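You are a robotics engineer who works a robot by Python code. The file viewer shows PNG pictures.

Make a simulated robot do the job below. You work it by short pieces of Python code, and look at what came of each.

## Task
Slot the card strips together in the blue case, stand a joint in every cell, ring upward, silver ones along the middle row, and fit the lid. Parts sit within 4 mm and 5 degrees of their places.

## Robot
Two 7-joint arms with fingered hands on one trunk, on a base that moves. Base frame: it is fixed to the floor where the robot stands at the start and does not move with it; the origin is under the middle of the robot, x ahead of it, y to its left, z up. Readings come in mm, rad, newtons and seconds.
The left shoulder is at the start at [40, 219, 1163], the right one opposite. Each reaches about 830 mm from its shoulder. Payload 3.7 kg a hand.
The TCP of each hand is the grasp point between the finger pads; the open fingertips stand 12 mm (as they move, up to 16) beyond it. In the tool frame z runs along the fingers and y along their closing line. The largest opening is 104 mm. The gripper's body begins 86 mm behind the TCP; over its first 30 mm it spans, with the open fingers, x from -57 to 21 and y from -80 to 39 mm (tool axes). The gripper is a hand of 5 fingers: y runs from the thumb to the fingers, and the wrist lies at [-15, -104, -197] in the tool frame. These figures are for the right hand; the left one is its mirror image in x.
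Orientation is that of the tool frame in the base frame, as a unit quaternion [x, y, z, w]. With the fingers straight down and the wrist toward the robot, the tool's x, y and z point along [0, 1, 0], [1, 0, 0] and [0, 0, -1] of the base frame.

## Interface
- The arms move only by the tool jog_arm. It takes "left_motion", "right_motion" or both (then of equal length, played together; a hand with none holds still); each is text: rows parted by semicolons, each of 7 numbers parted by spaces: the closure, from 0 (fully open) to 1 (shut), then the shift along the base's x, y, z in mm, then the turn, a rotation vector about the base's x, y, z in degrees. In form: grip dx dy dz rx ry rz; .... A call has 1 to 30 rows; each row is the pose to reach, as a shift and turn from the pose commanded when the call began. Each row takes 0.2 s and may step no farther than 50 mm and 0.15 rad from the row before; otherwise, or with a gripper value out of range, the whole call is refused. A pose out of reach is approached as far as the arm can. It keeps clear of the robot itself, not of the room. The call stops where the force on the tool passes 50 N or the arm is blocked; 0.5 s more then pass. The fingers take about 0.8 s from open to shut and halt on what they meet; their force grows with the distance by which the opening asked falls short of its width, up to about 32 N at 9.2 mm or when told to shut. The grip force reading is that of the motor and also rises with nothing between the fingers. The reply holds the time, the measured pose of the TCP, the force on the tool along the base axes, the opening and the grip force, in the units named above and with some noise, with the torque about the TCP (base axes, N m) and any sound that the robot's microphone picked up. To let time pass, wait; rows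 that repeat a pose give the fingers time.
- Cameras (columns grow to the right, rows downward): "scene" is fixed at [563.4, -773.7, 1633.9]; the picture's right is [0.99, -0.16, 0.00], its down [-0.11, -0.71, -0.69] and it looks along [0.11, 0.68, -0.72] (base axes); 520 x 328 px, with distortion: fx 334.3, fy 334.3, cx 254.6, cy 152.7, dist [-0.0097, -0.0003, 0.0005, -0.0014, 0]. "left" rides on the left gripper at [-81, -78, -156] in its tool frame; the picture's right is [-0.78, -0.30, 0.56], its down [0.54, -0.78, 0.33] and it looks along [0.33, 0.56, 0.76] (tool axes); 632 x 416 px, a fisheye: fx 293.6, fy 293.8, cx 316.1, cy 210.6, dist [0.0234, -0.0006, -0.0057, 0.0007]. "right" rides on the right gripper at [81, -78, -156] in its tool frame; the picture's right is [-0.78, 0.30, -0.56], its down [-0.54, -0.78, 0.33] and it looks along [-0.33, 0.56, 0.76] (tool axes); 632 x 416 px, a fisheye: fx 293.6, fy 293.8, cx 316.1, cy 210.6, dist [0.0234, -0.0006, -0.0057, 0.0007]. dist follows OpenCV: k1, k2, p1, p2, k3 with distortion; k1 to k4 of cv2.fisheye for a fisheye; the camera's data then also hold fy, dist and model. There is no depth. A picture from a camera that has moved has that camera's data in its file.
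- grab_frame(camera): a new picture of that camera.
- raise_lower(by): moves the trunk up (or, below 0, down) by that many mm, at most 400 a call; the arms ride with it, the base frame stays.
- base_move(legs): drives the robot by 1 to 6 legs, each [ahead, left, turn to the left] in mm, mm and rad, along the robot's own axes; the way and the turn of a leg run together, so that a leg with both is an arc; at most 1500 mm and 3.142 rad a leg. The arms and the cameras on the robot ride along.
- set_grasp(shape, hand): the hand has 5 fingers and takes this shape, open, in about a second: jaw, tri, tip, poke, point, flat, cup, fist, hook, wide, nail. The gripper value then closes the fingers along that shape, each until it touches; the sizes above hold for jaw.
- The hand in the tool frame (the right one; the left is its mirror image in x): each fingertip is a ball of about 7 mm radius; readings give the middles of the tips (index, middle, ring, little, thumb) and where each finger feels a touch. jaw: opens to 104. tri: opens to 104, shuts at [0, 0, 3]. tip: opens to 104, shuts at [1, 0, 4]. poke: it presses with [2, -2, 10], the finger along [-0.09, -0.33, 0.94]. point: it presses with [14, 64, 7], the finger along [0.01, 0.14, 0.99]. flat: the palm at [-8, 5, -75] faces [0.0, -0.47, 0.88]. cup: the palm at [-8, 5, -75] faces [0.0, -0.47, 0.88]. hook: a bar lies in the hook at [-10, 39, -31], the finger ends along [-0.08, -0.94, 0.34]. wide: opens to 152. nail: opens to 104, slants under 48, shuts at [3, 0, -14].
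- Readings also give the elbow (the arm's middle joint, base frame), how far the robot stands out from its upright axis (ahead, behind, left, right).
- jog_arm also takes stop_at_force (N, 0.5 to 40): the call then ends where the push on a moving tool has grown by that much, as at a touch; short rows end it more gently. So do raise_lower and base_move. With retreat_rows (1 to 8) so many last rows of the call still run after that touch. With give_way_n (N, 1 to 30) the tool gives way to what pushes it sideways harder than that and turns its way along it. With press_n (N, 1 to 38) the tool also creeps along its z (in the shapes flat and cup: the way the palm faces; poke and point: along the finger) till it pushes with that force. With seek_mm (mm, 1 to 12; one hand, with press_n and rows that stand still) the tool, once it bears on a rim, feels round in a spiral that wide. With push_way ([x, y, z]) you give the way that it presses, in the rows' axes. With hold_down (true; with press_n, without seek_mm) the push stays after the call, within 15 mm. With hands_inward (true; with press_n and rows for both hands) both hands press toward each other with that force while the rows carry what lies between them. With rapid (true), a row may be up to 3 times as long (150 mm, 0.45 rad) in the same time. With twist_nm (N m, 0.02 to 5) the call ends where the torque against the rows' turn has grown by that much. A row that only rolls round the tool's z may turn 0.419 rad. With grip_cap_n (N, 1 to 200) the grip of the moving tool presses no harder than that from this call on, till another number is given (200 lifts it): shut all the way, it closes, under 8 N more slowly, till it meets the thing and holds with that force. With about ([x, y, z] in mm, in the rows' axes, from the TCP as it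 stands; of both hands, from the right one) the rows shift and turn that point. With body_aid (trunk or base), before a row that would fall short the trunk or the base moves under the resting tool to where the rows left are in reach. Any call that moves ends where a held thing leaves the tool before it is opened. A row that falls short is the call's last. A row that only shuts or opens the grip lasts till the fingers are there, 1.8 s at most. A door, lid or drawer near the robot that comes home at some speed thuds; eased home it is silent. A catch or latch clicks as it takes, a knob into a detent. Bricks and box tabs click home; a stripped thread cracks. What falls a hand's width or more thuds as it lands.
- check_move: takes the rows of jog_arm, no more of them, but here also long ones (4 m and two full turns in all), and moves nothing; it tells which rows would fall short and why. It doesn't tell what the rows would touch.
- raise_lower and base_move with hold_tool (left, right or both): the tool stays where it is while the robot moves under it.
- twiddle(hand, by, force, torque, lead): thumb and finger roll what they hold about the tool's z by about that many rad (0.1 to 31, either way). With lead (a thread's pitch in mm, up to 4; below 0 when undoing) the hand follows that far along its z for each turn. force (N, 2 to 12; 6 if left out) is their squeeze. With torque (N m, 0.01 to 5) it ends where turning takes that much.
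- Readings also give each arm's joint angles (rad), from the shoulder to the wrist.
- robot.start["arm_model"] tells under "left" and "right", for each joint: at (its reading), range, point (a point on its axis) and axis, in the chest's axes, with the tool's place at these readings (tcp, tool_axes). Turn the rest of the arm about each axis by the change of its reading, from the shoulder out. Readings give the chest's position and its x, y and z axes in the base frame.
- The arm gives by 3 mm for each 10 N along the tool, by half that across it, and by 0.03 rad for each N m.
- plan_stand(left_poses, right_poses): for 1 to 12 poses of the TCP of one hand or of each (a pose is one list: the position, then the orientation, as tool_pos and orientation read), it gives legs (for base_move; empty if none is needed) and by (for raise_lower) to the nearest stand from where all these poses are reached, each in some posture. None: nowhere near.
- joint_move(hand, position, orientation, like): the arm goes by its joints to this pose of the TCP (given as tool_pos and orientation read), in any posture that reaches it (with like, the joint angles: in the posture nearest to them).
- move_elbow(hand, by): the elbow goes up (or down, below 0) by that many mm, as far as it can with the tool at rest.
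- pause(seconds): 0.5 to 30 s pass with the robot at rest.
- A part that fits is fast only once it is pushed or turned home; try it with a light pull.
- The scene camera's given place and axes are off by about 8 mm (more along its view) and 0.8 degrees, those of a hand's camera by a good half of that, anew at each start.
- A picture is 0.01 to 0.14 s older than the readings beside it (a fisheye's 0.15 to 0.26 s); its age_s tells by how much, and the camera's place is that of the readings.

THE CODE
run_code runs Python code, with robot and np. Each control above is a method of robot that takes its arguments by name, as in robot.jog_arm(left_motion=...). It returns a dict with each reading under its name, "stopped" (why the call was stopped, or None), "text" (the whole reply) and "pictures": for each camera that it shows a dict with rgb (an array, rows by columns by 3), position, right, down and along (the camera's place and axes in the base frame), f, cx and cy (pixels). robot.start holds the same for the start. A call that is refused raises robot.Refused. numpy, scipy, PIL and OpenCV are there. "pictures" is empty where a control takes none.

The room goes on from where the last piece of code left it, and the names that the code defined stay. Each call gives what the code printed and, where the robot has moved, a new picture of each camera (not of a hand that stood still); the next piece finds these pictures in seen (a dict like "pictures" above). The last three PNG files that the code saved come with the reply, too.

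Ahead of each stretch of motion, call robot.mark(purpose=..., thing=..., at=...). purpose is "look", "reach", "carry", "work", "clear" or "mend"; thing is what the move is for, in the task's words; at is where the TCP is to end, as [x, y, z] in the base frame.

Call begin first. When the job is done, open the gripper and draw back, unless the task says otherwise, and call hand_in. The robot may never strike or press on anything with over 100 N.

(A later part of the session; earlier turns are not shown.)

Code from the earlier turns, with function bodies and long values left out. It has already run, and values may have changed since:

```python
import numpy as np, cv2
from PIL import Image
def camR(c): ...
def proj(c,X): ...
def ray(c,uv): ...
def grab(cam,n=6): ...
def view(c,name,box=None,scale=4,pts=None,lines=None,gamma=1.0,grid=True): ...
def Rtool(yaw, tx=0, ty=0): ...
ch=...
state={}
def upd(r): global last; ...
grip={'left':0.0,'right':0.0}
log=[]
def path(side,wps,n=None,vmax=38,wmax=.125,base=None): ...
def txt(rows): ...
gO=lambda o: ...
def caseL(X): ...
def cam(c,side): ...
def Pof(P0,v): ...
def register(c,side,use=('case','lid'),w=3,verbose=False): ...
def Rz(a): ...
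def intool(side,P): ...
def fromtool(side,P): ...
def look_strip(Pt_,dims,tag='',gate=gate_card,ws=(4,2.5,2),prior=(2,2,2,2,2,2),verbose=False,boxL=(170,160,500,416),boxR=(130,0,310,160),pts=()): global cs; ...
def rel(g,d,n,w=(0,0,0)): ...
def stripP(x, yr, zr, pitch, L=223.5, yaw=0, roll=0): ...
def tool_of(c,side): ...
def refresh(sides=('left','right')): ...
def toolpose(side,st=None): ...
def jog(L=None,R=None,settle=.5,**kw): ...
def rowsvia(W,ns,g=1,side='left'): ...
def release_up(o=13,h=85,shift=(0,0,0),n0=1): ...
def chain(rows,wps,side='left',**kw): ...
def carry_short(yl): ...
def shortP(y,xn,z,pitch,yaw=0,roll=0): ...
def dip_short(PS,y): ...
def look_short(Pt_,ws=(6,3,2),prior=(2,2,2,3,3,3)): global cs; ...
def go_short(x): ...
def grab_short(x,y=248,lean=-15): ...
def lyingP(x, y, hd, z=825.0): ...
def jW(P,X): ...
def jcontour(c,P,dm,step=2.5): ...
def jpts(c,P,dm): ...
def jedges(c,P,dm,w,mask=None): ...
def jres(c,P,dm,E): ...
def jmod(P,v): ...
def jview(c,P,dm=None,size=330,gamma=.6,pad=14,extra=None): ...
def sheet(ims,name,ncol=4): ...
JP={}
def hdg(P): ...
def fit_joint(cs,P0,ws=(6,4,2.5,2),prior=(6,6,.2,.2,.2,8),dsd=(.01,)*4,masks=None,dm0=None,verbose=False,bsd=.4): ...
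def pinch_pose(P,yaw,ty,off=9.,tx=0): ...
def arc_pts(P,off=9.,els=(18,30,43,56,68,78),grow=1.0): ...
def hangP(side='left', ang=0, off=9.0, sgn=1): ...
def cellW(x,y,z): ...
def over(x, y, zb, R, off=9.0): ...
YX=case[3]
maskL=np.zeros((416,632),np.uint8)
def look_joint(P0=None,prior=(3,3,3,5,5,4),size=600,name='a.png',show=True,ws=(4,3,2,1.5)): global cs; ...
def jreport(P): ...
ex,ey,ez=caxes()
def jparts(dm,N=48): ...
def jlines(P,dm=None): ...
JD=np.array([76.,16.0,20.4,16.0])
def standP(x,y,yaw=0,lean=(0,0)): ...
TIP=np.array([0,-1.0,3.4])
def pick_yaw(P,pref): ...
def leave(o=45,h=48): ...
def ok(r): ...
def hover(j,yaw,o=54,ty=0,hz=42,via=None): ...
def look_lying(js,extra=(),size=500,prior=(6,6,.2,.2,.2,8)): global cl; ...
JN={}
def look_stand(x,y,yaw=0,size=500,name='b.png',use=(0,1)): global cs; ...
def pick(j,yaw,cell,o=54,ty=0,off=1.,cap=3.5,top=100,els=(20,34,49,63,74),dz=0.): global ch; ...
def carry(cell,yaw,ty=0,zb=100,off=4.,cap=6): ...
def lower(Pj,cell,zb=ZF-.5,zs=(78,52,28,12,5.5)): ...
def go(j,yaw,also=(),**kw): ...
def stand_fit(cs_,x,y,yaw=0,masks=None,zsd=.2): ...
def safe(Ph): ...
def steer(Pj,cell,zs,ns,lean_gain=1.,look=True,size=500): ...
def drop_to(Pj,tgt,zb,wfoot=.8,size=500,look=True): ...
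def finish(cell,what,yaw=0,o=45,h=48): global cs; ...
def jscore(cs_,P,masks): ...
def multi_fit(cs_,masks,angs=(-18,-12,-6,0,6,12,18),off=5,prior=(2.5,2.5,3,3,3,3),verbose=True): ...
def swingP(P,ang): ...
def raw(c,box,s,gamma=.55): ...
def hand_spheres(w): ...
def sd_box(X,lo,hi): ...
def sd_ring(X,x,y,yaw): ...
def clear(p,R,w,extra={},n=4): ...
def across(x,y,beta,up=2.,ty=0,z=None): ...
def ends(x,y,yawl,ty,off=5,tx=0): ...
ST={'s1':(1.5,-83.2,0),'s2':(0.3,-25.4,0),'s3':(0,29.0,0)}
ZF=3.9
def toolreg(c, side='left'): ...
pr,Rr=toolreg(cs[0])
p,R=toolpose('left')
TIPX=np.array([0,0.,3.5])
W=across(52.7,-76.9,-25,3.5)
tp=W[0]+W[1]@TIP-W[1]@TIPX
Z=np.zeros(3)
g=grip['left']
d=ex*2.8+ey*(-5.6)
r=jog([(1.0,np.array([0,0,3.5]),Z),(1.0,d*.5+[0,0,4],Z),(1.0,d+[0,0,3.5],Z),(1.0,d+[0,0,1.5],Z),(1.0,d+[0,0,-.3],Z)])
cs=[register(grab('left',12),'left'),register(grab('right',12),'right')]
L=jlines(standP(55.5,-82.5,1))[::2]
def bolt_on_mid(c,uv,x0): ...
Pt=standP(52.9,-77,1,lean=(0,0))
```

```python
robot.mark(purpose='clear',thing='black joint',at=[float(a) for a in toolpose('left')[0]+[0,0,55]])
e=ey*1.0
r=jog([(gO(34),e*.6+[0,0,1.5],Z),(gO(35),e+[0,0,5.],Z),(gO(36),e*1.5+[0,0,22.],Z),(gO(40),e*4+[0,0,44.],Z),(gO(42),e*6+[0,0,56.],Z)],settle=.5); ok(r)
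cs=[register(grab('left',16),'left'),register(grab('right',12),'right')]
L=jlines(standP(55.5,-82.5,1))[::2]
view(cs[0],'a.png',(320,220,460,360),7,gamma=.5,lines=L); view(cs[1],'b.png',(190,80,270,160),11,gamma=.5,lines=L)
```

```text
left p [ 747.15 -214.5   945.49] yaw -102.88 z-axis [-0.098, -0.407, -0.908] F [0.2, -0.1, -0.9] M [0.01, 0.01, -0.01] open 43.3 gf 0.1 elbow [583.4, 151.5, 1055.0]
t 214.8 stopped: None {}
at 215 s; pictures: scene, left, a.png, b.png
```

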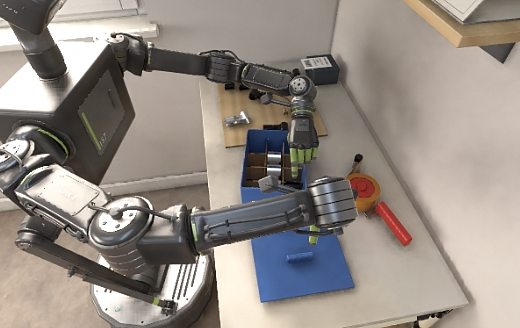

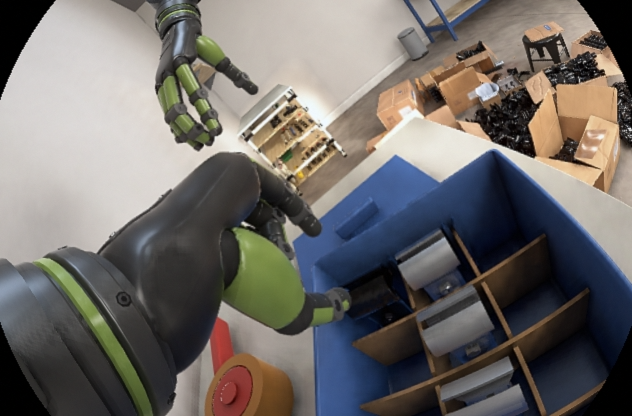

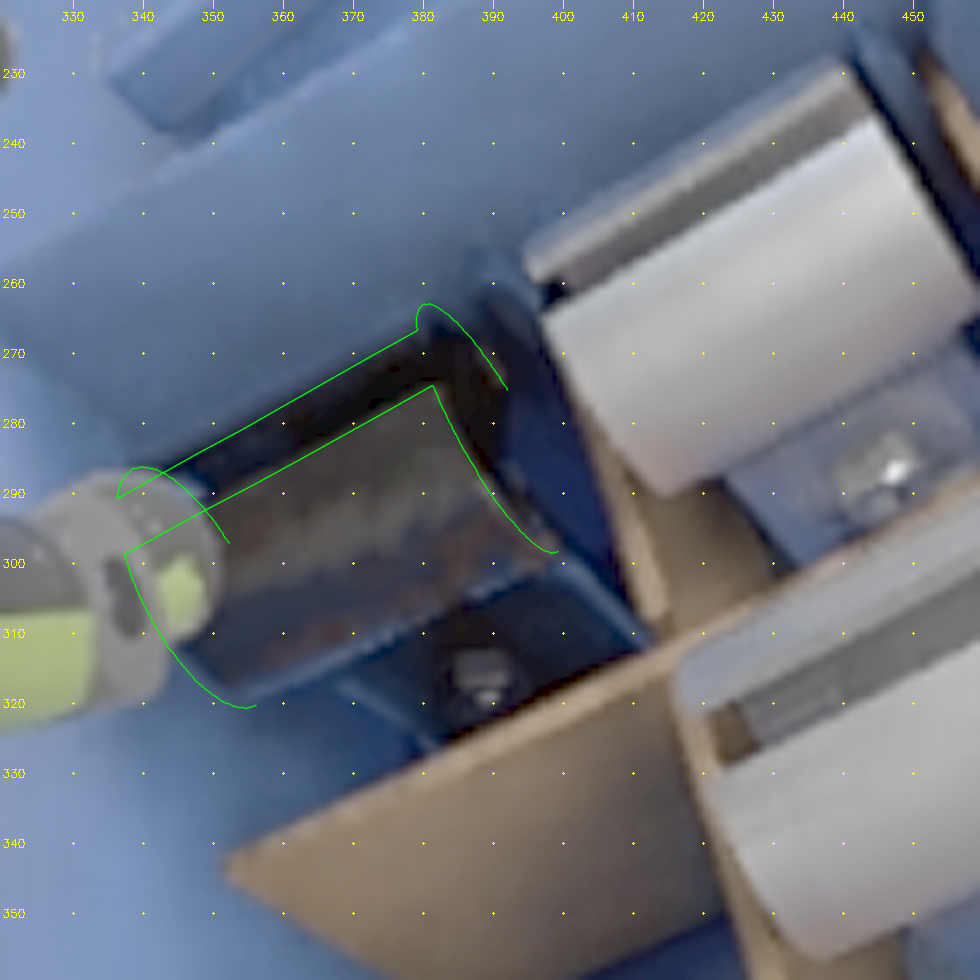

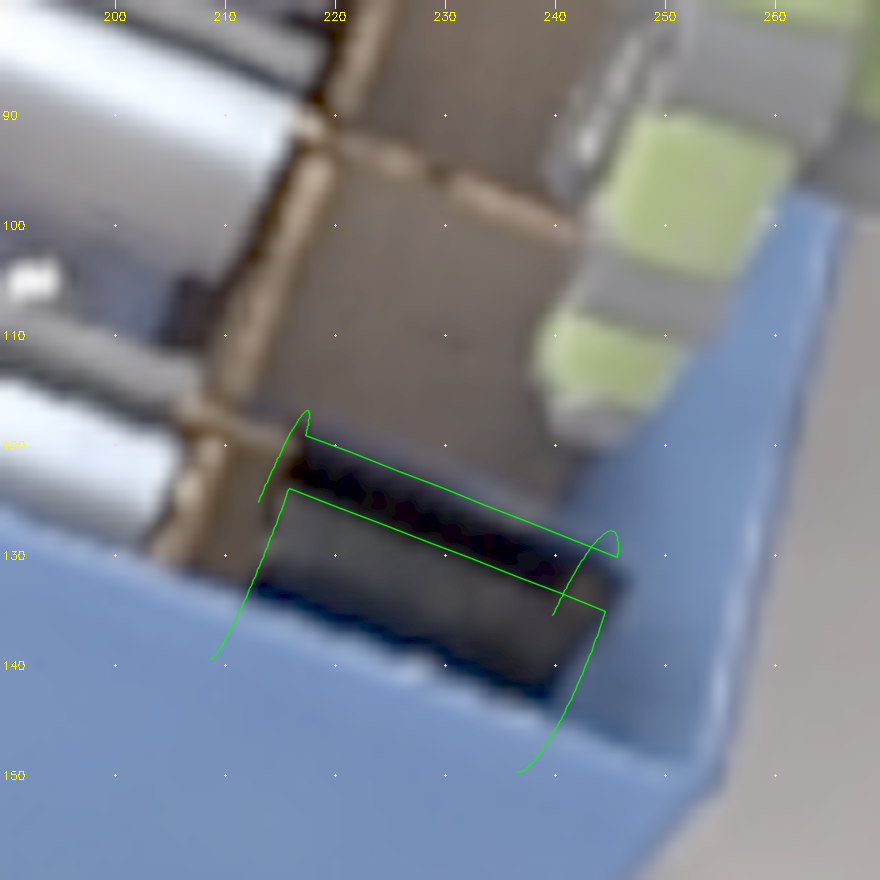

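```python
ST['c1']=(55.2,-82.5,0)
go(2,-80,also=(8,))
```

```text
left p [662.86 156.92 873.24] yaw -80.06 z-axis [-0.005, -0.008, -1.0] F [-0.1, 0.3, -0.2] M [0.01, 0.0, -0.01] open 52.9 gf 0.0 elbow [410.1, 415.0, 1128.0]
t 218.1 stopped: None {}
[(96, 0.36)] v [-0.03 -1.78 -0.01 -0.02  0.01 -0.76] bloom -0.12
2 [660.7 159.2 826. ] -170.5
Traceback (most recent call last):
  File "code105", line 10, in go
    look_lying([j]+list(also),size=450)
    ~~~~~~~~~~^^^^^^^^^^^^^^^^^^^^^^^^^
  File "code100", line 22, in look_lying
    P,dm=fit_joint([cl],(np.array([*JP[j][0][:2],ZA]),Rz(hdg(JP[j]))),masks=[maskH],prior=prior,verbose=True)
         ~~~~~~~~~^^^^^^^^^^^^^^^^^^^^^^^^^^^^^^^^^^^^^^^^^^^^^^^^^^^^^^^^^^^^^^^^^^^^^^^^^^^^^^^^^^^^^^^^^^^
  File "code86", line 7, in fit_joint
    r0=g(v); sc=max(.8,w/2.5); wt=1/np.sqrt(1+(r0/sc)**2)/1.5
  File "code86", line 5, in <lambda>
    g=lambda v:np.concatenate([jres(c,jmod(P0,v),dm0+v[6:10],E)+v[10] for c,E in zip(cs,Es) if E])
               ~~~~~~~~~~~~~~^^^^^^^^^^^^^^^^^^^^^^^^^^^^^^^^^^^^^^^^^^^^^^^^^^^^^^^^^^^^^^^^^^^^^
ValueError: need at least one array to concatenate
at 218 s; pictures: scene, left
```

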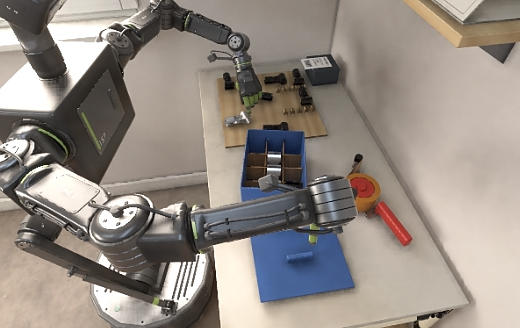

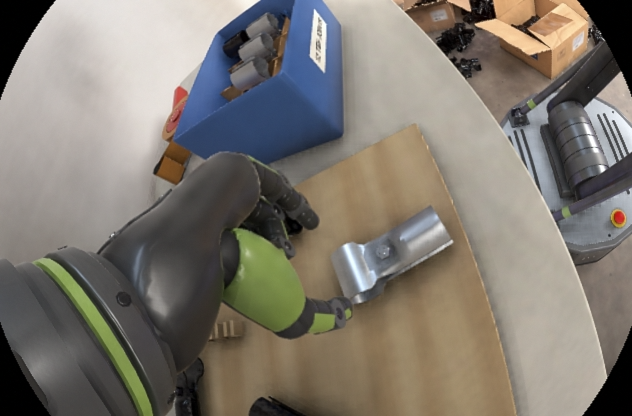

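```python
print([np.round(tool_of(robot.grab_frame(camera='left')['pictures']['left'],'left')[0],2).tolist() for i in range(4)])
JP[2]=JN[2]
Ph=pick(2,-80.5,(0,83),dz=-1.5); safe(Ph)
Pj=carry((0,83),YX,zb=90,off=3)
Pj=multi_fit(cs,[maskL,None],angs=(-12,-8,-4,0,4,8),off=3); jreport(Pj)
sheet([jview(c,Pj,size=600) for c in cs],'a.png',2)
```

```text
[[662.86, 156.92, 873.24], [662.86, 156.92, 873.24], [662.86, 156.92, 873.24], [662.86, 156.92, 873.24]]
left p [663.45 160.64 827.34] yaw -80.55 z-axis [0.008, 0.002, -1.0] F [0.3, 0.1, -0.5] M [0.0, -0.01, -0.02] open 38.7 gf 3.3 elbow [414.0, 408.1, 1116.4]
t 220.8 stopped: None {'left_touch': [[-0.5, 20.7, 3.3], None, None, None, [0.1, -19.6, 2.6]]}
left p [604.98 152.6  929.78] yaw -80.63 z-axis [0.006, 0.003, -1.0] F [-0.1, -0.3, -1.8] M [-0.01, 0.0, -0.02] open 36.7 gf 3.4 elbow [366.7, 430.0, 1173.1]
t 222.8 stopped: None {'left_touch': [[0.0, 20.2, 2.9], None, None, None, [-0.3, -20.0, 3.4]]}
pinch in joint frame [-3.6  0.4  1.1] lean (tool x,y) [-1.4  1. ]
left p [730.87 -51.17 973.79] yaw -13.02 z-axis [0.002, -0.004, -1.0] F [0.0, -0.6, -0.7] M [0.01, 0.0, -0.04] open 34.3 gf 6.2 elbow [562.2, 261.1, 1083.7]
t 226.4 stopped: None {'left_touch': [[-0.4, 19.6, 3.5], None, None, None, [1.2, -20.3, 2.7]]}
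[(54, 0.06), (39, 0.2)] v [-0.81  0.82 -0.91 -0.69  0.72 -1.68] bloom 0.04
ring [ -0.   82.2 162.1] foot [-0.6 81.1 86.1] foot lean x,y deg [-0.4 -0.8] ring axis deg -1.7
  pinch in joint frame [-3.9  1.   0.6]
[(-12, np.float64(-14.2), 84), (-8, np.float64(-8.4), 84), (-4, np.float64(-3.8), 102), (0, np.float64(-0.8), 138), (4, np.float64(-0.4), 131), (8, np.float64(8.1), 71)]
ring [ -0.   82.2 162.2] foot [-0.6 81.1 86.2] foot lean x,y deg [-0.4 -0.8] ring axis deg -1.5
  pinch in joint frame [-3.8  0.9  0.6]
at 226 s; pictures: scene, left, a.png
```

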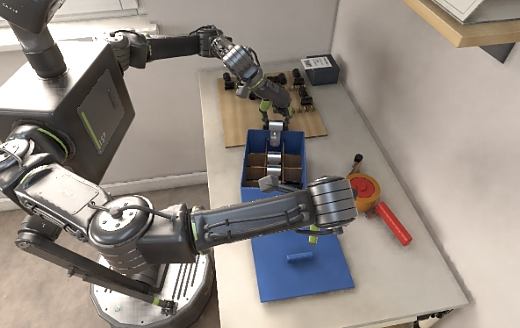

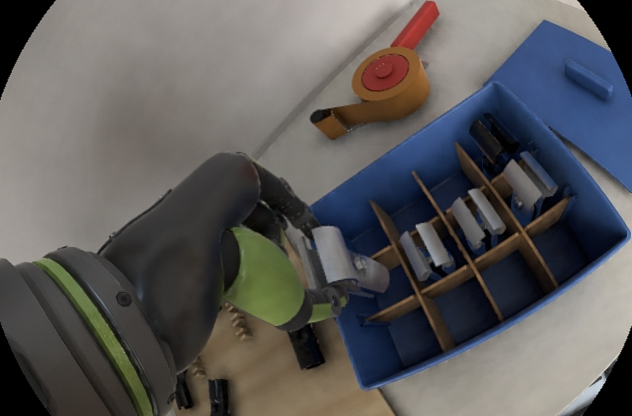

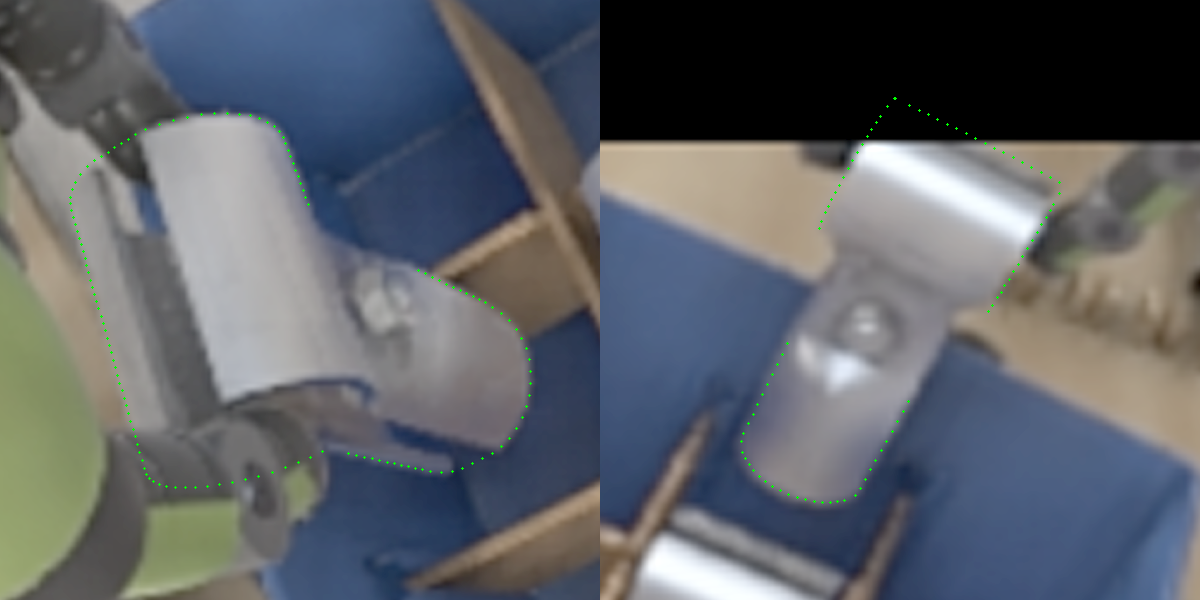

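```python
print(clear(*ends(0,83,0,0,off=4),45))
Pl=drop_to(Pj,(0,82.2),ZF-.5,wfoot=.5)
```

```text
[(6.2, 'wall+y', 'ring1'), (13.3, 'long-1', 'thumb0'), (13.6, 'long1', 'index0'), (16.9, 'rib+y-1', 'thumb0')]
left p [727.51 -50.74 890.75] yaw -13.10 z-axis [0.001, -0.005, -1.0] F [-0.4, 0.3, 0.5] M [-0.03, 0.0, -0.02] open 35.5 gf 5.8 elbow [543.9, 268.0, 1050.6]
t 227.8 stopped: None {'left_touch': [[0.2, 19.7, 4.9], None, None, None, [0.0, -19.7, 2.9]]}
[(53, 0.55), (36, 0.24)] v [-0.16  1.16 -0.41 -0.45 -1.3  -0.22] bloom -0.03
ring [-0.1 83.8 79. ] foot [ 1.1 82.6  3. ] foot lean x,y deg [ 1.  -0.9] ring axis deg -1.7
  pinch in joint frame [-4.  -2.1  2.7]
at 228 s; pictures: scene, left, a.png
```

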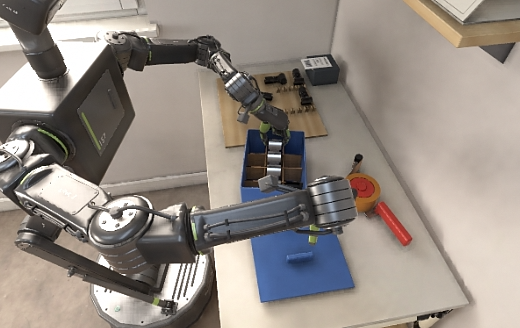

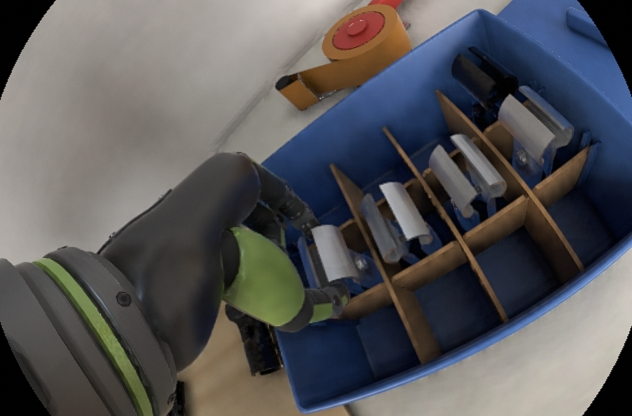

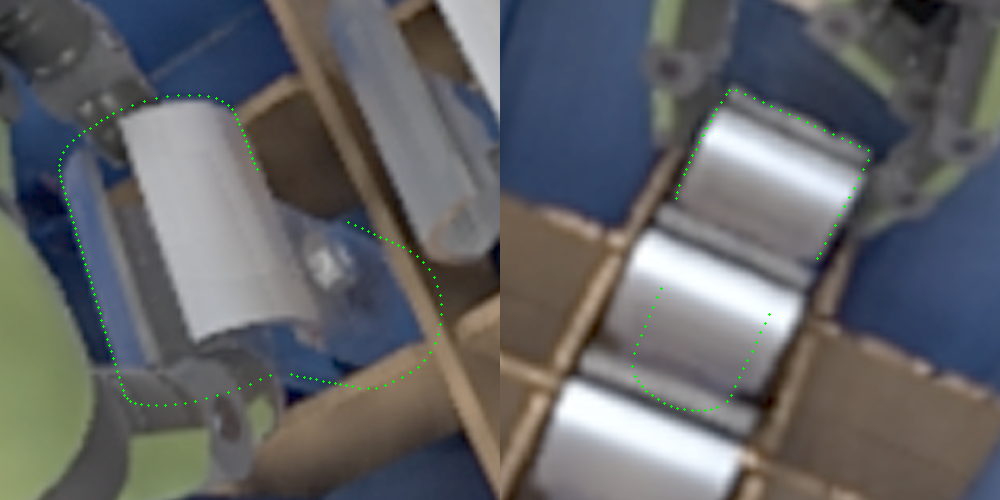

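```python
Pf=finish((0,83),'silver')
go(9,89.3)
```

```text
left p [729.95 -49.45 938.24] yaw -13.00 z-axis [0.001, -0.003, -1.0] F [-0.3, 0.2, -0.8] M [0.05, -0.02, 0.04] open 44.5 gf 0.1 elbow [554.3, 264.7, 1067.9]
t 229.7 stopped: None {}
stands: ring [-1.2 81.6 79.8] ring axis -3.6
   single (array([-1. , 81.6, 79.9]), np.float64(-3.8))
   single (array([-2. , 80.5, 79.9]), np.float64(-1.5))
left p [848.86 381.4  872.82] yaw 89.27 z-axis [-0.005, -0.001, -1.0] F [-0.1, 0.7, 0.8] M [0.0, 0.01, -0.01] open 53.4 gf 0.1 elbow [536.5, 297.8, 1081.6]
t 234.1 stopped: None {}
[(53, 0.14)] v [ 1.04 -0.06 -0.02  0.01  0.    0.03] bloom -0.39
9 [849.2 380.5 826. ] 179.3
at 234 s; pictures: scene, left, b.png, a.png
```

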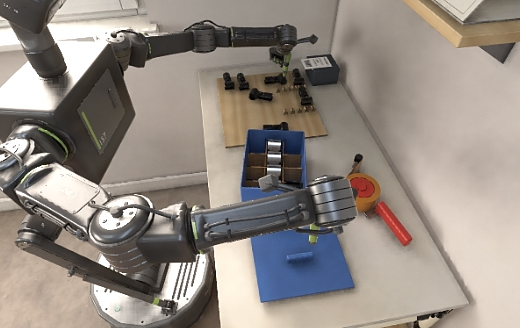

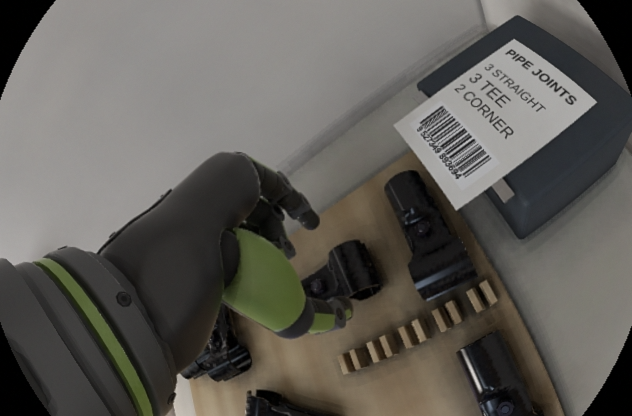

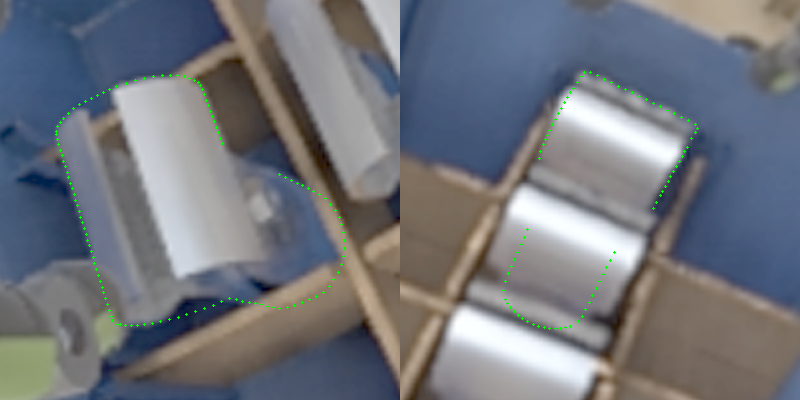

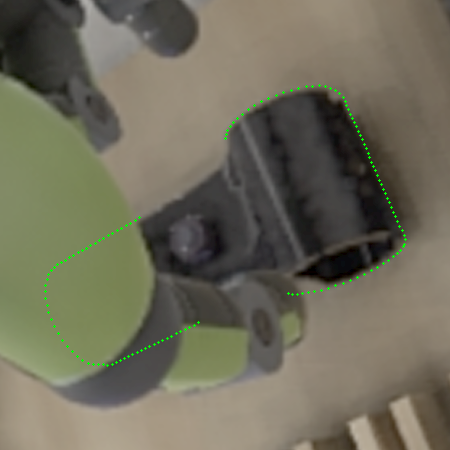

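```python
ST['s4']=(-1.3,81.4,0); JP[9]=JN[9]; ZS=810.2
def stand_up(j,yaw,o=54,off=1.,dz=-1.,cap=3.5,grow=.8):
    P=JP[j]; W=pinch_pose(P,yaw,0,off=off); W=(W[0]+[0,0,dz],W[1])
    rows=rowsvia([(W[0]+[0,0,16],W[1]),W],[2,2],g=gO(o)); g,d,w=rows[-1]
    r=jog(rows+[(1.0,d,w)],grip_cap_n=cap,settle=0); ok(r)
    t=state.get('left_touch')
    if not t or t[0] is None or t[4] is None or not 31<state['left_opening']<40.5: raise RuntimeError('grip?')
    L=JD[0]+off; h0=15.8+dz; rad=np.hypot(L,h0); e0=np.arctan2(h0,L); a=P[1][:,0]; A=[]
    for f in(.08,.22,.38,.54,.69,.82,.93,1.):
        e=e0+f*np.pi/2; r_=rad+grow*min(1,f*1.5)
        A.append(a*(L-r_*np.cos(e))+np.array([0,0,r_*np.sin(e)-h0]))
    robot.mark(purpose='work',thing='black joint',at=[float(v) for v in W[0]+A[-1]])
    r=jog([(1.0,d,np.zeros(3)) for d in A],settle=.5); ok(r)
    global ch
    ch=cam(grab('left',10),'left')
    Ph=multi_fit([ch],[maskL],angs=(-12,-6,0,6,12),off=3)
    p,R=toolpose('left'); print('pinch in joint frame',(Ph[1].T@(p+R@TIP-Ph[0])).round(1),'lean (tool x,y)',np.degrees(R.T@Ph[1][:,0])[:2].round(1),'ring',Ph[0].round(1))
    Image.fromarray(jview(ch,Ph,size=600)).save('a.png'); return Ph
Ph=stand_up(9,89.3)
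```

```text
left p [850.92 381.24 828.04] yaw 89.19 z-axis [0.002, -0.004, -1.0] F [-0.2, 0.5, 0.4] M [-0.01, 0.02, -0.01] open 36.6 gf 3.3 elbow [537.7, 287.8, 1062.8]
t 236.7 stopped: None {'left_touch': [[0.1, 18.8, 3.6], None, None, None, [-0.1, -20.5, 2.7]]}
left p [759.18 381.74 889.66] yaw 89.22 z-axis [0.003, -0.002, -1.0] F [-1.2, -0.1, 0.9] M [0.0, 0.01, 0.03] open 37.2 gf 3.7 elbow [464.5, 378.0, 1095.2]
t 238.8 stopped: None {'left_touch': [[0.3, 18.2, 4.7], None, None, None, [-1.2, -21.2, 3.0]]}
[(-12, np.float64(-11.8), 24), (-6, np.float64(-4.4), 29), (0, np.float64(0.8), 78), (6, np.float64(1.5), 69), (12, np.float64(10.8), 32)]
pinch in joint frame [-2.8 -0.1  2.2] lean (tool x,y) [ 1. -0.] ring [757.  380.8 883.5]
at 239 s; pictures: scene, left, a.png
```

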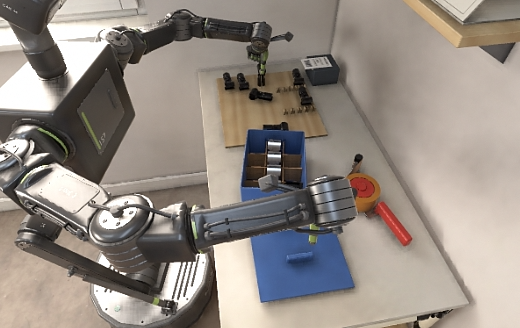

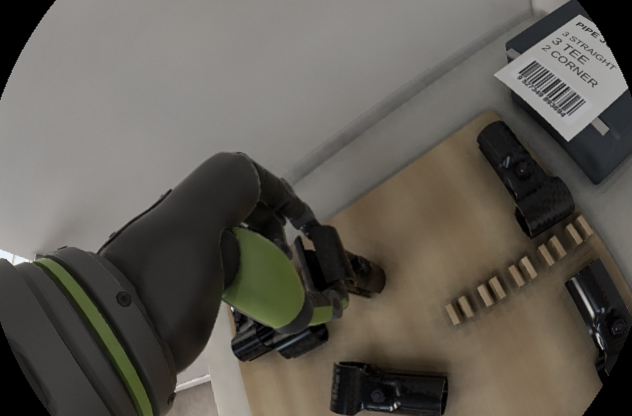

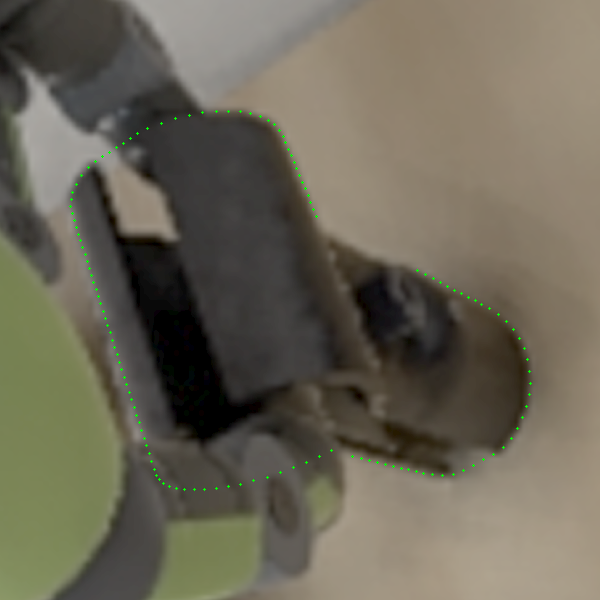

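```python
def turn_across(Ph,yaw2,tx,ty=0,up=1.,zc=885.5,o=44):
    p,R=toolpose('left'); C=np.array([*(Ph[0]+Ph[1][:,0]*JD[0]*.6)[:2],zc])
    y1=np.degrees(np.arctan2(R[1,1],R[0,1]))
    R2=Rtool(yaw2,tx,ty); p2=C-R2[:,2]*up-R2@TIPX
    robot.mark(purpose='reach',thing='black joint',at=[float(v) for v in p2])
    pm=C+[0,0,3.]-Rtool(yaw2)@TIPX; Z=np.zeros(3)
    W=[(p,R,gO(58)),(pm,Rtool(y1+(yaw2-y1)*.12,0,0),gO(66)),(pm,Rtool(y1+(yaw2-y1)*.75,tx*.55,ty*.55),gO(66)),(p2,R2,gO(o))]
    rows=[(gO(56),Z,Z)]; g0=grip['left']; grip['left']=gO(56)
    rows+=path('left',W[1:],wmax=.145); grip['left']=g0
    s=robot.check_move(left_motion=txt(rows))
    if 'every row is in reach' not in s['text']: print(s['text']); raise RuntimeError('reach')
    r=jog(rows,settle=.5); ok(r); print(len(rows),state['left_fingertips'])
    b=Ph[1][:,1]; yb=np.degrees(np.arctan2(b[1],b[0]))
    P0=(C,Rz(yb)@np.array([[0,0,-1],[1,0,0],[0,-1,0.]]).T)
    return look_across(P0)
def look_across(P0,prior=(4,4,1.,.3,.3,5)):
    global ca
    ca=cam(grab('left',12),'left')
    P,dm=fit_joint([ca],P0,ws=(5,3,2,1.5),prior=prior,masks=[maskL],verbose=True,bsd=.4)
    p,R=toolpose('left'); print('ring',P[0].round(1),'in tool frame',(R.T@(P[0]-p)).round(1),'axis in tool',(R.T@P[1][:,1]).round(2))
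    view(ca,'a.png',(280,195,440,355),6,gamma=.5,lines=jlines(P),pts=jpts(ca,P,JD)[::4]); return P
Pa=turn_across(Ph,-0.8,-25)
```

```text
left p [753.27 381.1  889.31] yaw -0.60 z-axis [0.422, -0.005, -0.907] F [0.2, -0.3, -0.2] M [-0.03, 0.01, 0.0] open 42.3 gf 0.2 elbow [329.9, 434.0, 1182.7]
t 242.9 stopped: None {}
14 [[0.1, 26.7, 3.5], [9.8, -4.3, -49.8], [25.3, -7.3, -56.8], [35.8, -8.5, -62.7], [0.3, -29.0, 3.0]]
[(68, 0.22)] v [ 0.81 -0.08 -0.51 -0.12 -0.09  0.21] bloom -0.27
ring [757.2 380.6 885. ] in tool frame [-0.4  1.7  5.6] axis in tool [ 1.   -0.01 -0.  ]
at 243 s; pictures: scene, left, a.png
```

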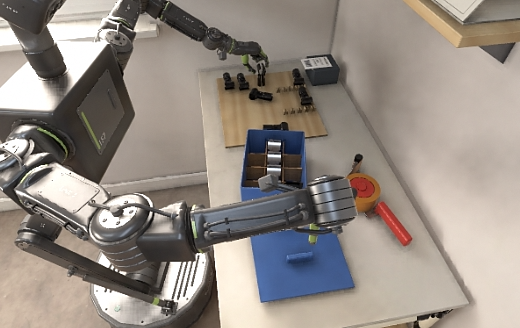

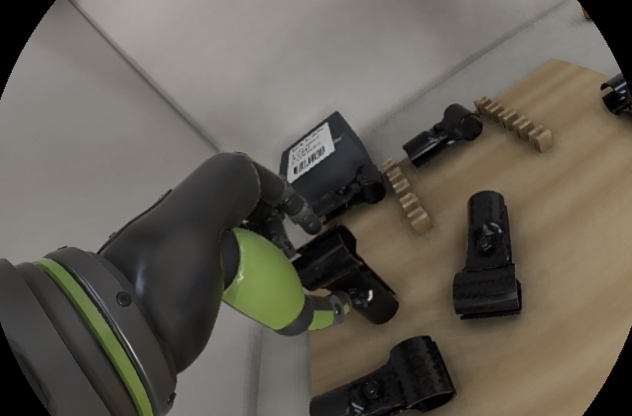

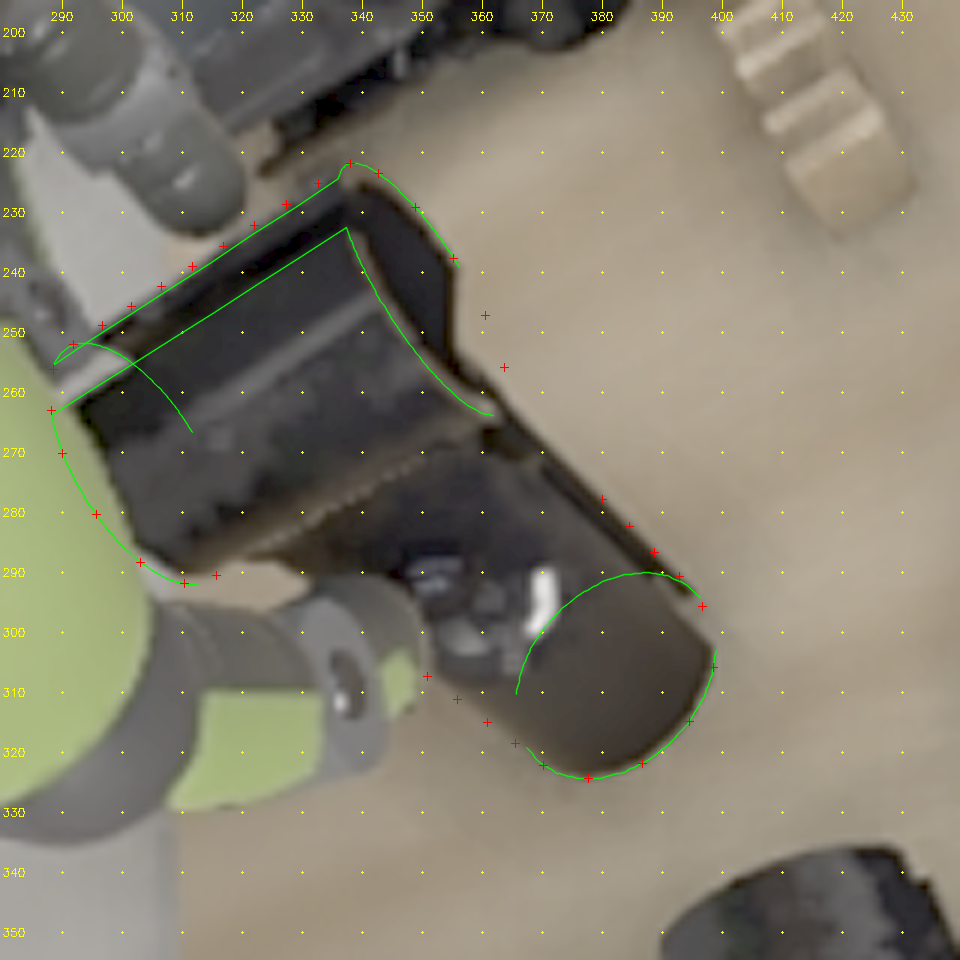

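```python
p,R=toolpose('left')
for z in(3.6,6,8,10):
    P_=(p+R@np.array([0,-.9,z]),Pa[1]); Ls=jlines(P_)
    print(z,[proj(ca,l[[11,12]]).round(1).tolist() for l in Ls[::2]])
view(ca,'b.png',None,2,gamma=.6)
```

```text
3.6 [[[336.4, 235.3], [286.7, 266.8]], [[335.1, 227.0], [287.2, 258.2]]]
6 [[[338.4, 236.4], [289.0, 267.5]], [[337.0, 228.1], [289.4, 258.9]]]
8 [[[340.0, 237.2], [290.9, 268.1]], [[338.6, 229.0], [291.2, 259.5]]]
10 [[[341.6, 238.1], [292.7, 268.7]], [[340.1, 229.9], [293.0, 260.1]]]
at 243 s; pictures: b.png
```

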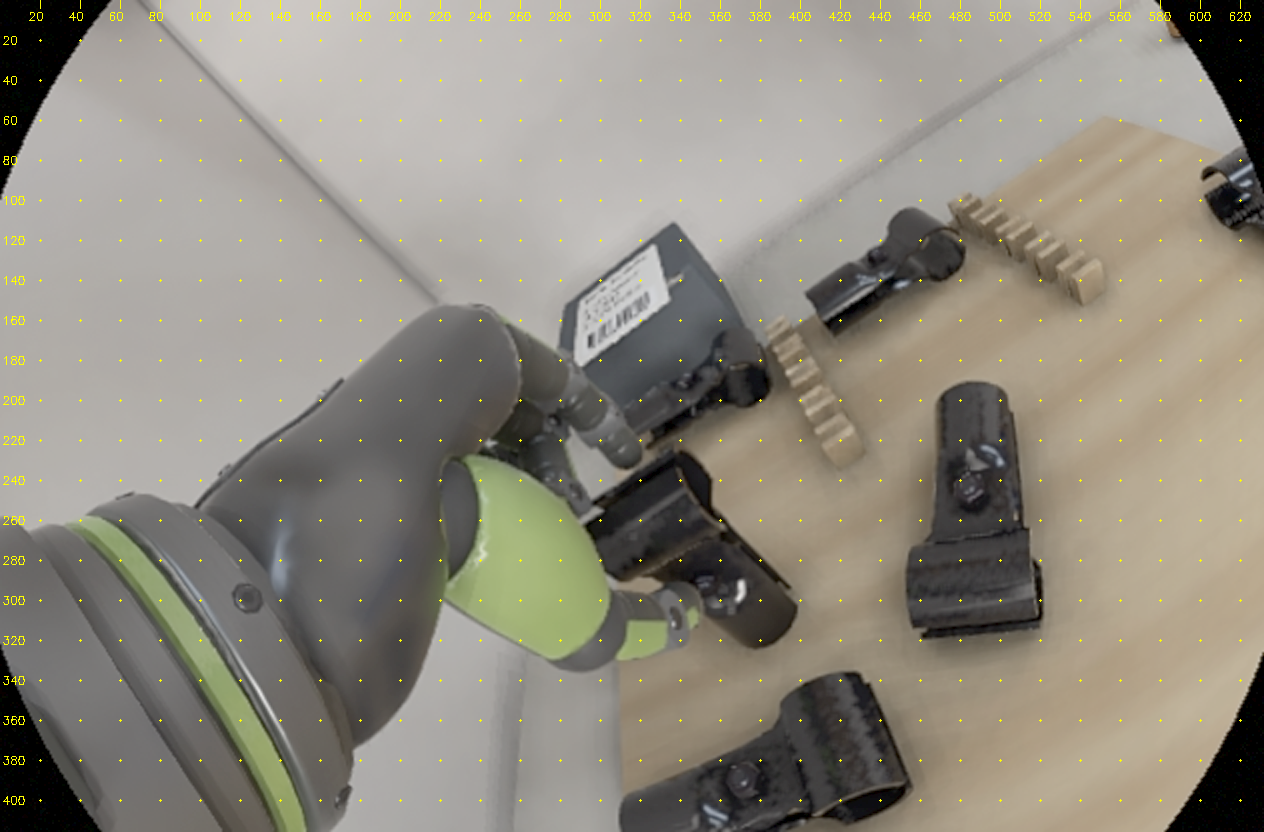

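```python
def close_across(Pa,up=1.2,cap=6):
    p,R=toolpose('left'); q=R.T@(Pa[0]-p); d=R@(q-np.array([0,-.9,3.6+up])); Z=np.zeros(3); print('shift',d.round(1))
    r=jog([(grip['left'],d,Z),(1.0,d,Z)],grip_cap_n=cap,settle=.3); ok(r)
    f=np.array(state['left_fingertips']); t=state['left_touch']; print(f[[0,4]],t[0],t[4],'ball distance',np.linalg.norm(f[0]-f[4]).round(1))
    return look_across(Pa,prior=(2,2,1.,1.5,1.5,3))
Pa=close_across(Pa)
```

```text
shift [ 2.7 -0.5  0.4]
left p [756.44 380.04 889.76] yaw -0.50 z-axis [0.419, -0.005, -0.908] F [-0.2, 0.4, -0.4] M [-0.04, 0.0, -0.01] open 31.6 gf 5.8 elbow [331.8, 434.6, 1184.4]
t 244.4 stopped: None {'left_touch': [[0.5, 16.0, 5.2], None, None, None, [-0.3, -18.4, 5.3]]}
[[  0.5  21.3   4.5]
 [  0.3 -24.1   3.1]] [0.5, 16.0, 5.2] [-0.3, -18.4, 5.3] ball distance 45.4
[(71, 0.14)] v [-0.42  0.14 -0.36 -0.58 -0.56 -0.96] bloom -0.15
ring [756.7 380.8 884.6] in tool frame [ 0.7 -1.9  4.8] axis in tool [ 1.   -0.    0.01]
at 244 s; pictures: scene, left, a.png
```

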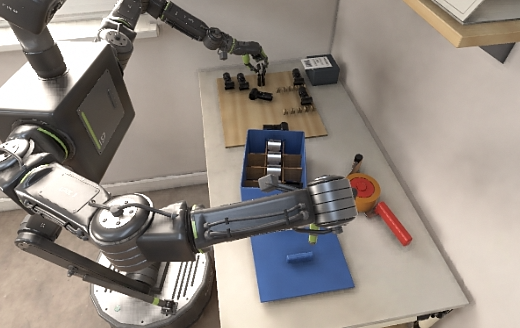

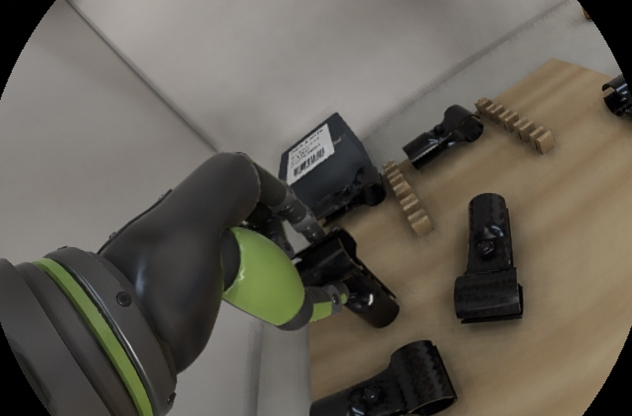

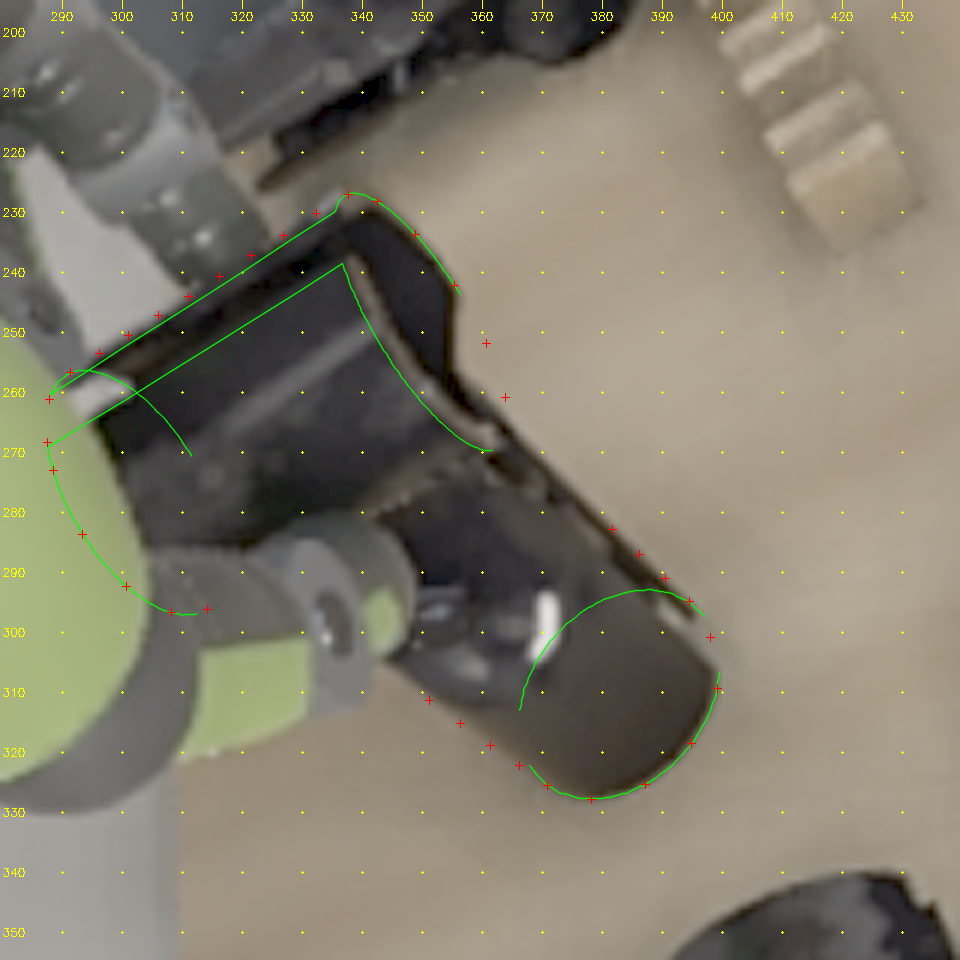

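```python
r_=robot.grab_frame(camera='left'); print(r_.keys())
for l in log[-16:]:
    if 'left_touch' in l and l['left_touch'][0] is not None and l['left_touch'][4] is not None:
        f=np.array(l['left_fingertips']); t=l['left_touch']
        print(l['time'],'index',np.round(np.array(t[0])-f[0],1),'thumb',np.round(np.array(t[4])-f[4],1),'D',np.linalg.norm(f[0]-f[4]).round(1),'open',l['left_opening'])
```

```text
dict_keys(['stopped', 'text', 'taken', 'pictures'])
212.0 index [ 0.4 -4.5  1.4] thumb [0.  5.5 3.2] D 41.2 open 23.5
213.4 index [-0.3 -3.3  0.6] thumb [0.1 7.  1.4] D 39.0 open 24.8
220.8 index [-0.8 -4.7  0.2] thumb [-0.8  5.9 -0.9] D 50.9 open 38.7
222.8 index [-0.3 -5.2 -0.2] thumb [-1.2  5.5 -0.1] D 50.9 open 36.7
226.4 index [ 0.  -5.4 -0.7] thumb [0.7 6.1 0. ] D 51.4 open 34.3
227.8 index [ 0.6 -5.3  0.7] thumb [0.2 6.3 0.3] D 51.0 open 35.5
236.7 index [-0.5 -4.4  0. ] thumb [-0.8  6.8 -0.6] D 50.5 open 36.6
238.8 index [-0.3 -5.   1.1] thumb [-1.3  7.  -0.5] D 51.4 open 37.2
244.4 index [ 0.  -5.3  0.7] thumb [-0.6  5.7  2.2] D 45.4 open 31.6
at 244 s; pictures: none, as the robot has not moved
```

```python
robot.mark(purpose='carry',thing='black joint',at=[float(a) for a in cellW(-55.5,-82.5,84)])
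ca0=ca; Pat=intool('left',Pa)
r=jog([(1.0,np.array([0,0,2.5]),Z),(1.0,np.array([0,0,6.]),Z)],settle=1.0)
f=np.array(state['left_fingertips']); t=state['left_touch']; print(f[[0,4]],t,'D',np.linalg.norm(f[0]-f[4]).round(1))
ca=cam(grab('left',12),'left')
box=(280,195,420,345)
Image.fromarray(np.hstack([raw(ca0,box,5.5),raw(ca,box,5.5)])).save('a.png')
def shift_between(a,b,box):
    A=cv2.cvtColor(a['rgb'],cv2.COLOR_RGB2GRAY).astype(np.float32); B=cv2.cvtColor(b['rgb'],cv2.COLOR_RGB2GRAY).astype(np.float32)
    T=cv2.resize(A[box[1]:box[3],box[0]:box[2]],None,fx=4,fy=4,interpolation=cv2.INTER_CUBIC); S=cv2.resize(B[box[1]-10:box[3]+10,box[0]-10:box[2]+10],None,fx=4,fy=4,interpolation=cv2.INTER_CUBIC)
    m=cv2.matchTemplate(S,T,cv2.TM_CCOEFF_NORMED); _,v,_,l=cv2.minMaxLoc(m); return (l[0]/4-10,l[1]/4-10,round(v,2))
print('ring',shift_between(ca0,ca,(328,226,358,262)),'foot',shift_between(ca0,ca,(365,295,403,331)))
```

```text
left p [757.15 379.3  895.58] yaw -0.36 z-axis [0.42, -0.007, -0.907] F [-0.3, 0.4, -2.1] M [0.0, -0.03, 0.0] open 29.4 gf 6.3 elbow [332.1, 437.2, 1185.7]
t 245.3 stopped: None {'left_touch': [[0.0, 14.9, 4.8], None, None, None, [0.5, -18.5, 3.9]]}
[[  0.5  19.9   3.8]
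 [  0.6 -23.    3.2]] [[0.0, 14.9, 4.8], None, None, None, [0.5, -18.5, 3.9]] D 42.9
ring (1.25, 0.75, 0.91) foot (0.5, 5.5, 0.93)
at 245 s; pictures: scene, left, a.png
```

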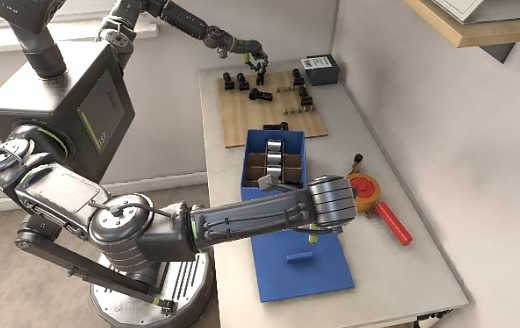

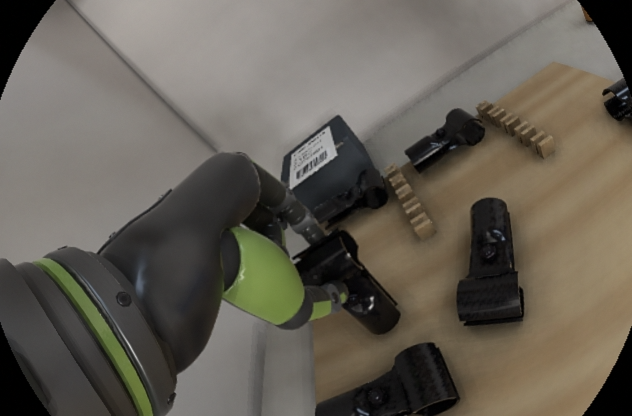

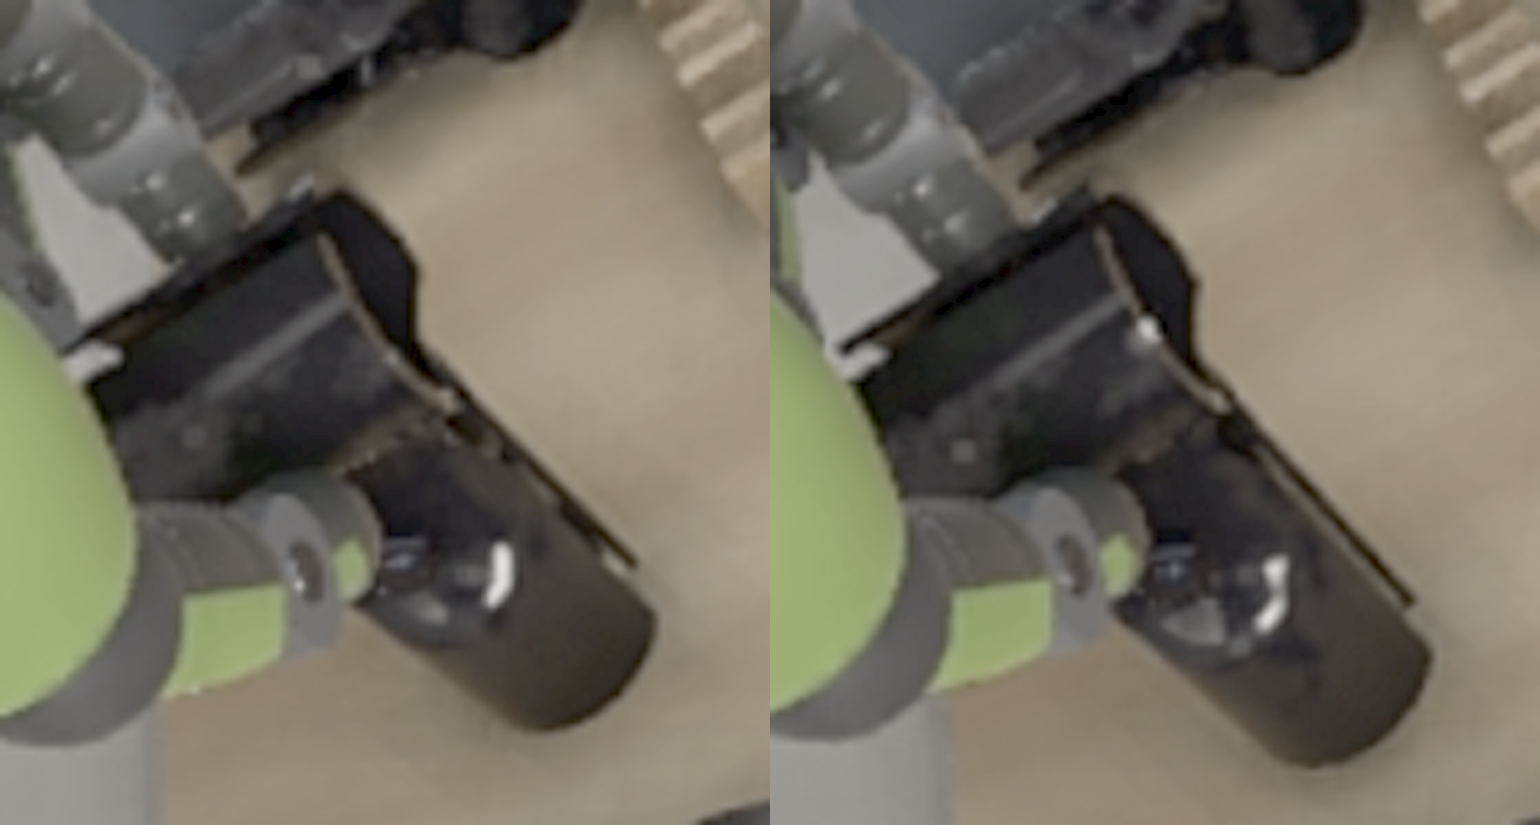

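```python
ca1=ca
r=upd(robot.pause(seconds=2.0)); refresh()
f=np.array(state['left_fingertips']); t=state['left_touch']; print(f[[0,4]],t,'D',np.linalg.norm(f[0]-f[4]).round(1),state.get('left_mean force'))
ca=cam(grab('left',12),'left')
print('ring',shift_between(ca1,ca,(328,226,358,262)),'foot',shift_between(ca1,ca,(365,300,403,336)))
Pa=look_across(fromtool('left',Pat),prior=(2,2,2,5,5,3))
print('lean',np.degrees(Pa[1][:2,0]))
```

```text
[[ -0.1  19.8   3.6]
 [ -0.3 -23.7   2.9]] [[0.3, 14.7, 4.5], None, None, None, [-0.4, -18.2, 4.2]] D 43.5 [-0.07, 0.28, -1.4]
ring (0.0, 0.5, 0.94) foot (-0.25, 0.25, 0.99)
[(74, 0.18)] v [-0.17  0.28 -0.41  0.47  4.58 -0.24] bloom -0.08
ring [757.3 380.6 890.1] in tool frame [ 1.  -2.2  5.1] axis in tool [1.   0.01 0.01]
lean [-3.86 -0.39]
at 247 s; pictures: scene, a.png
```

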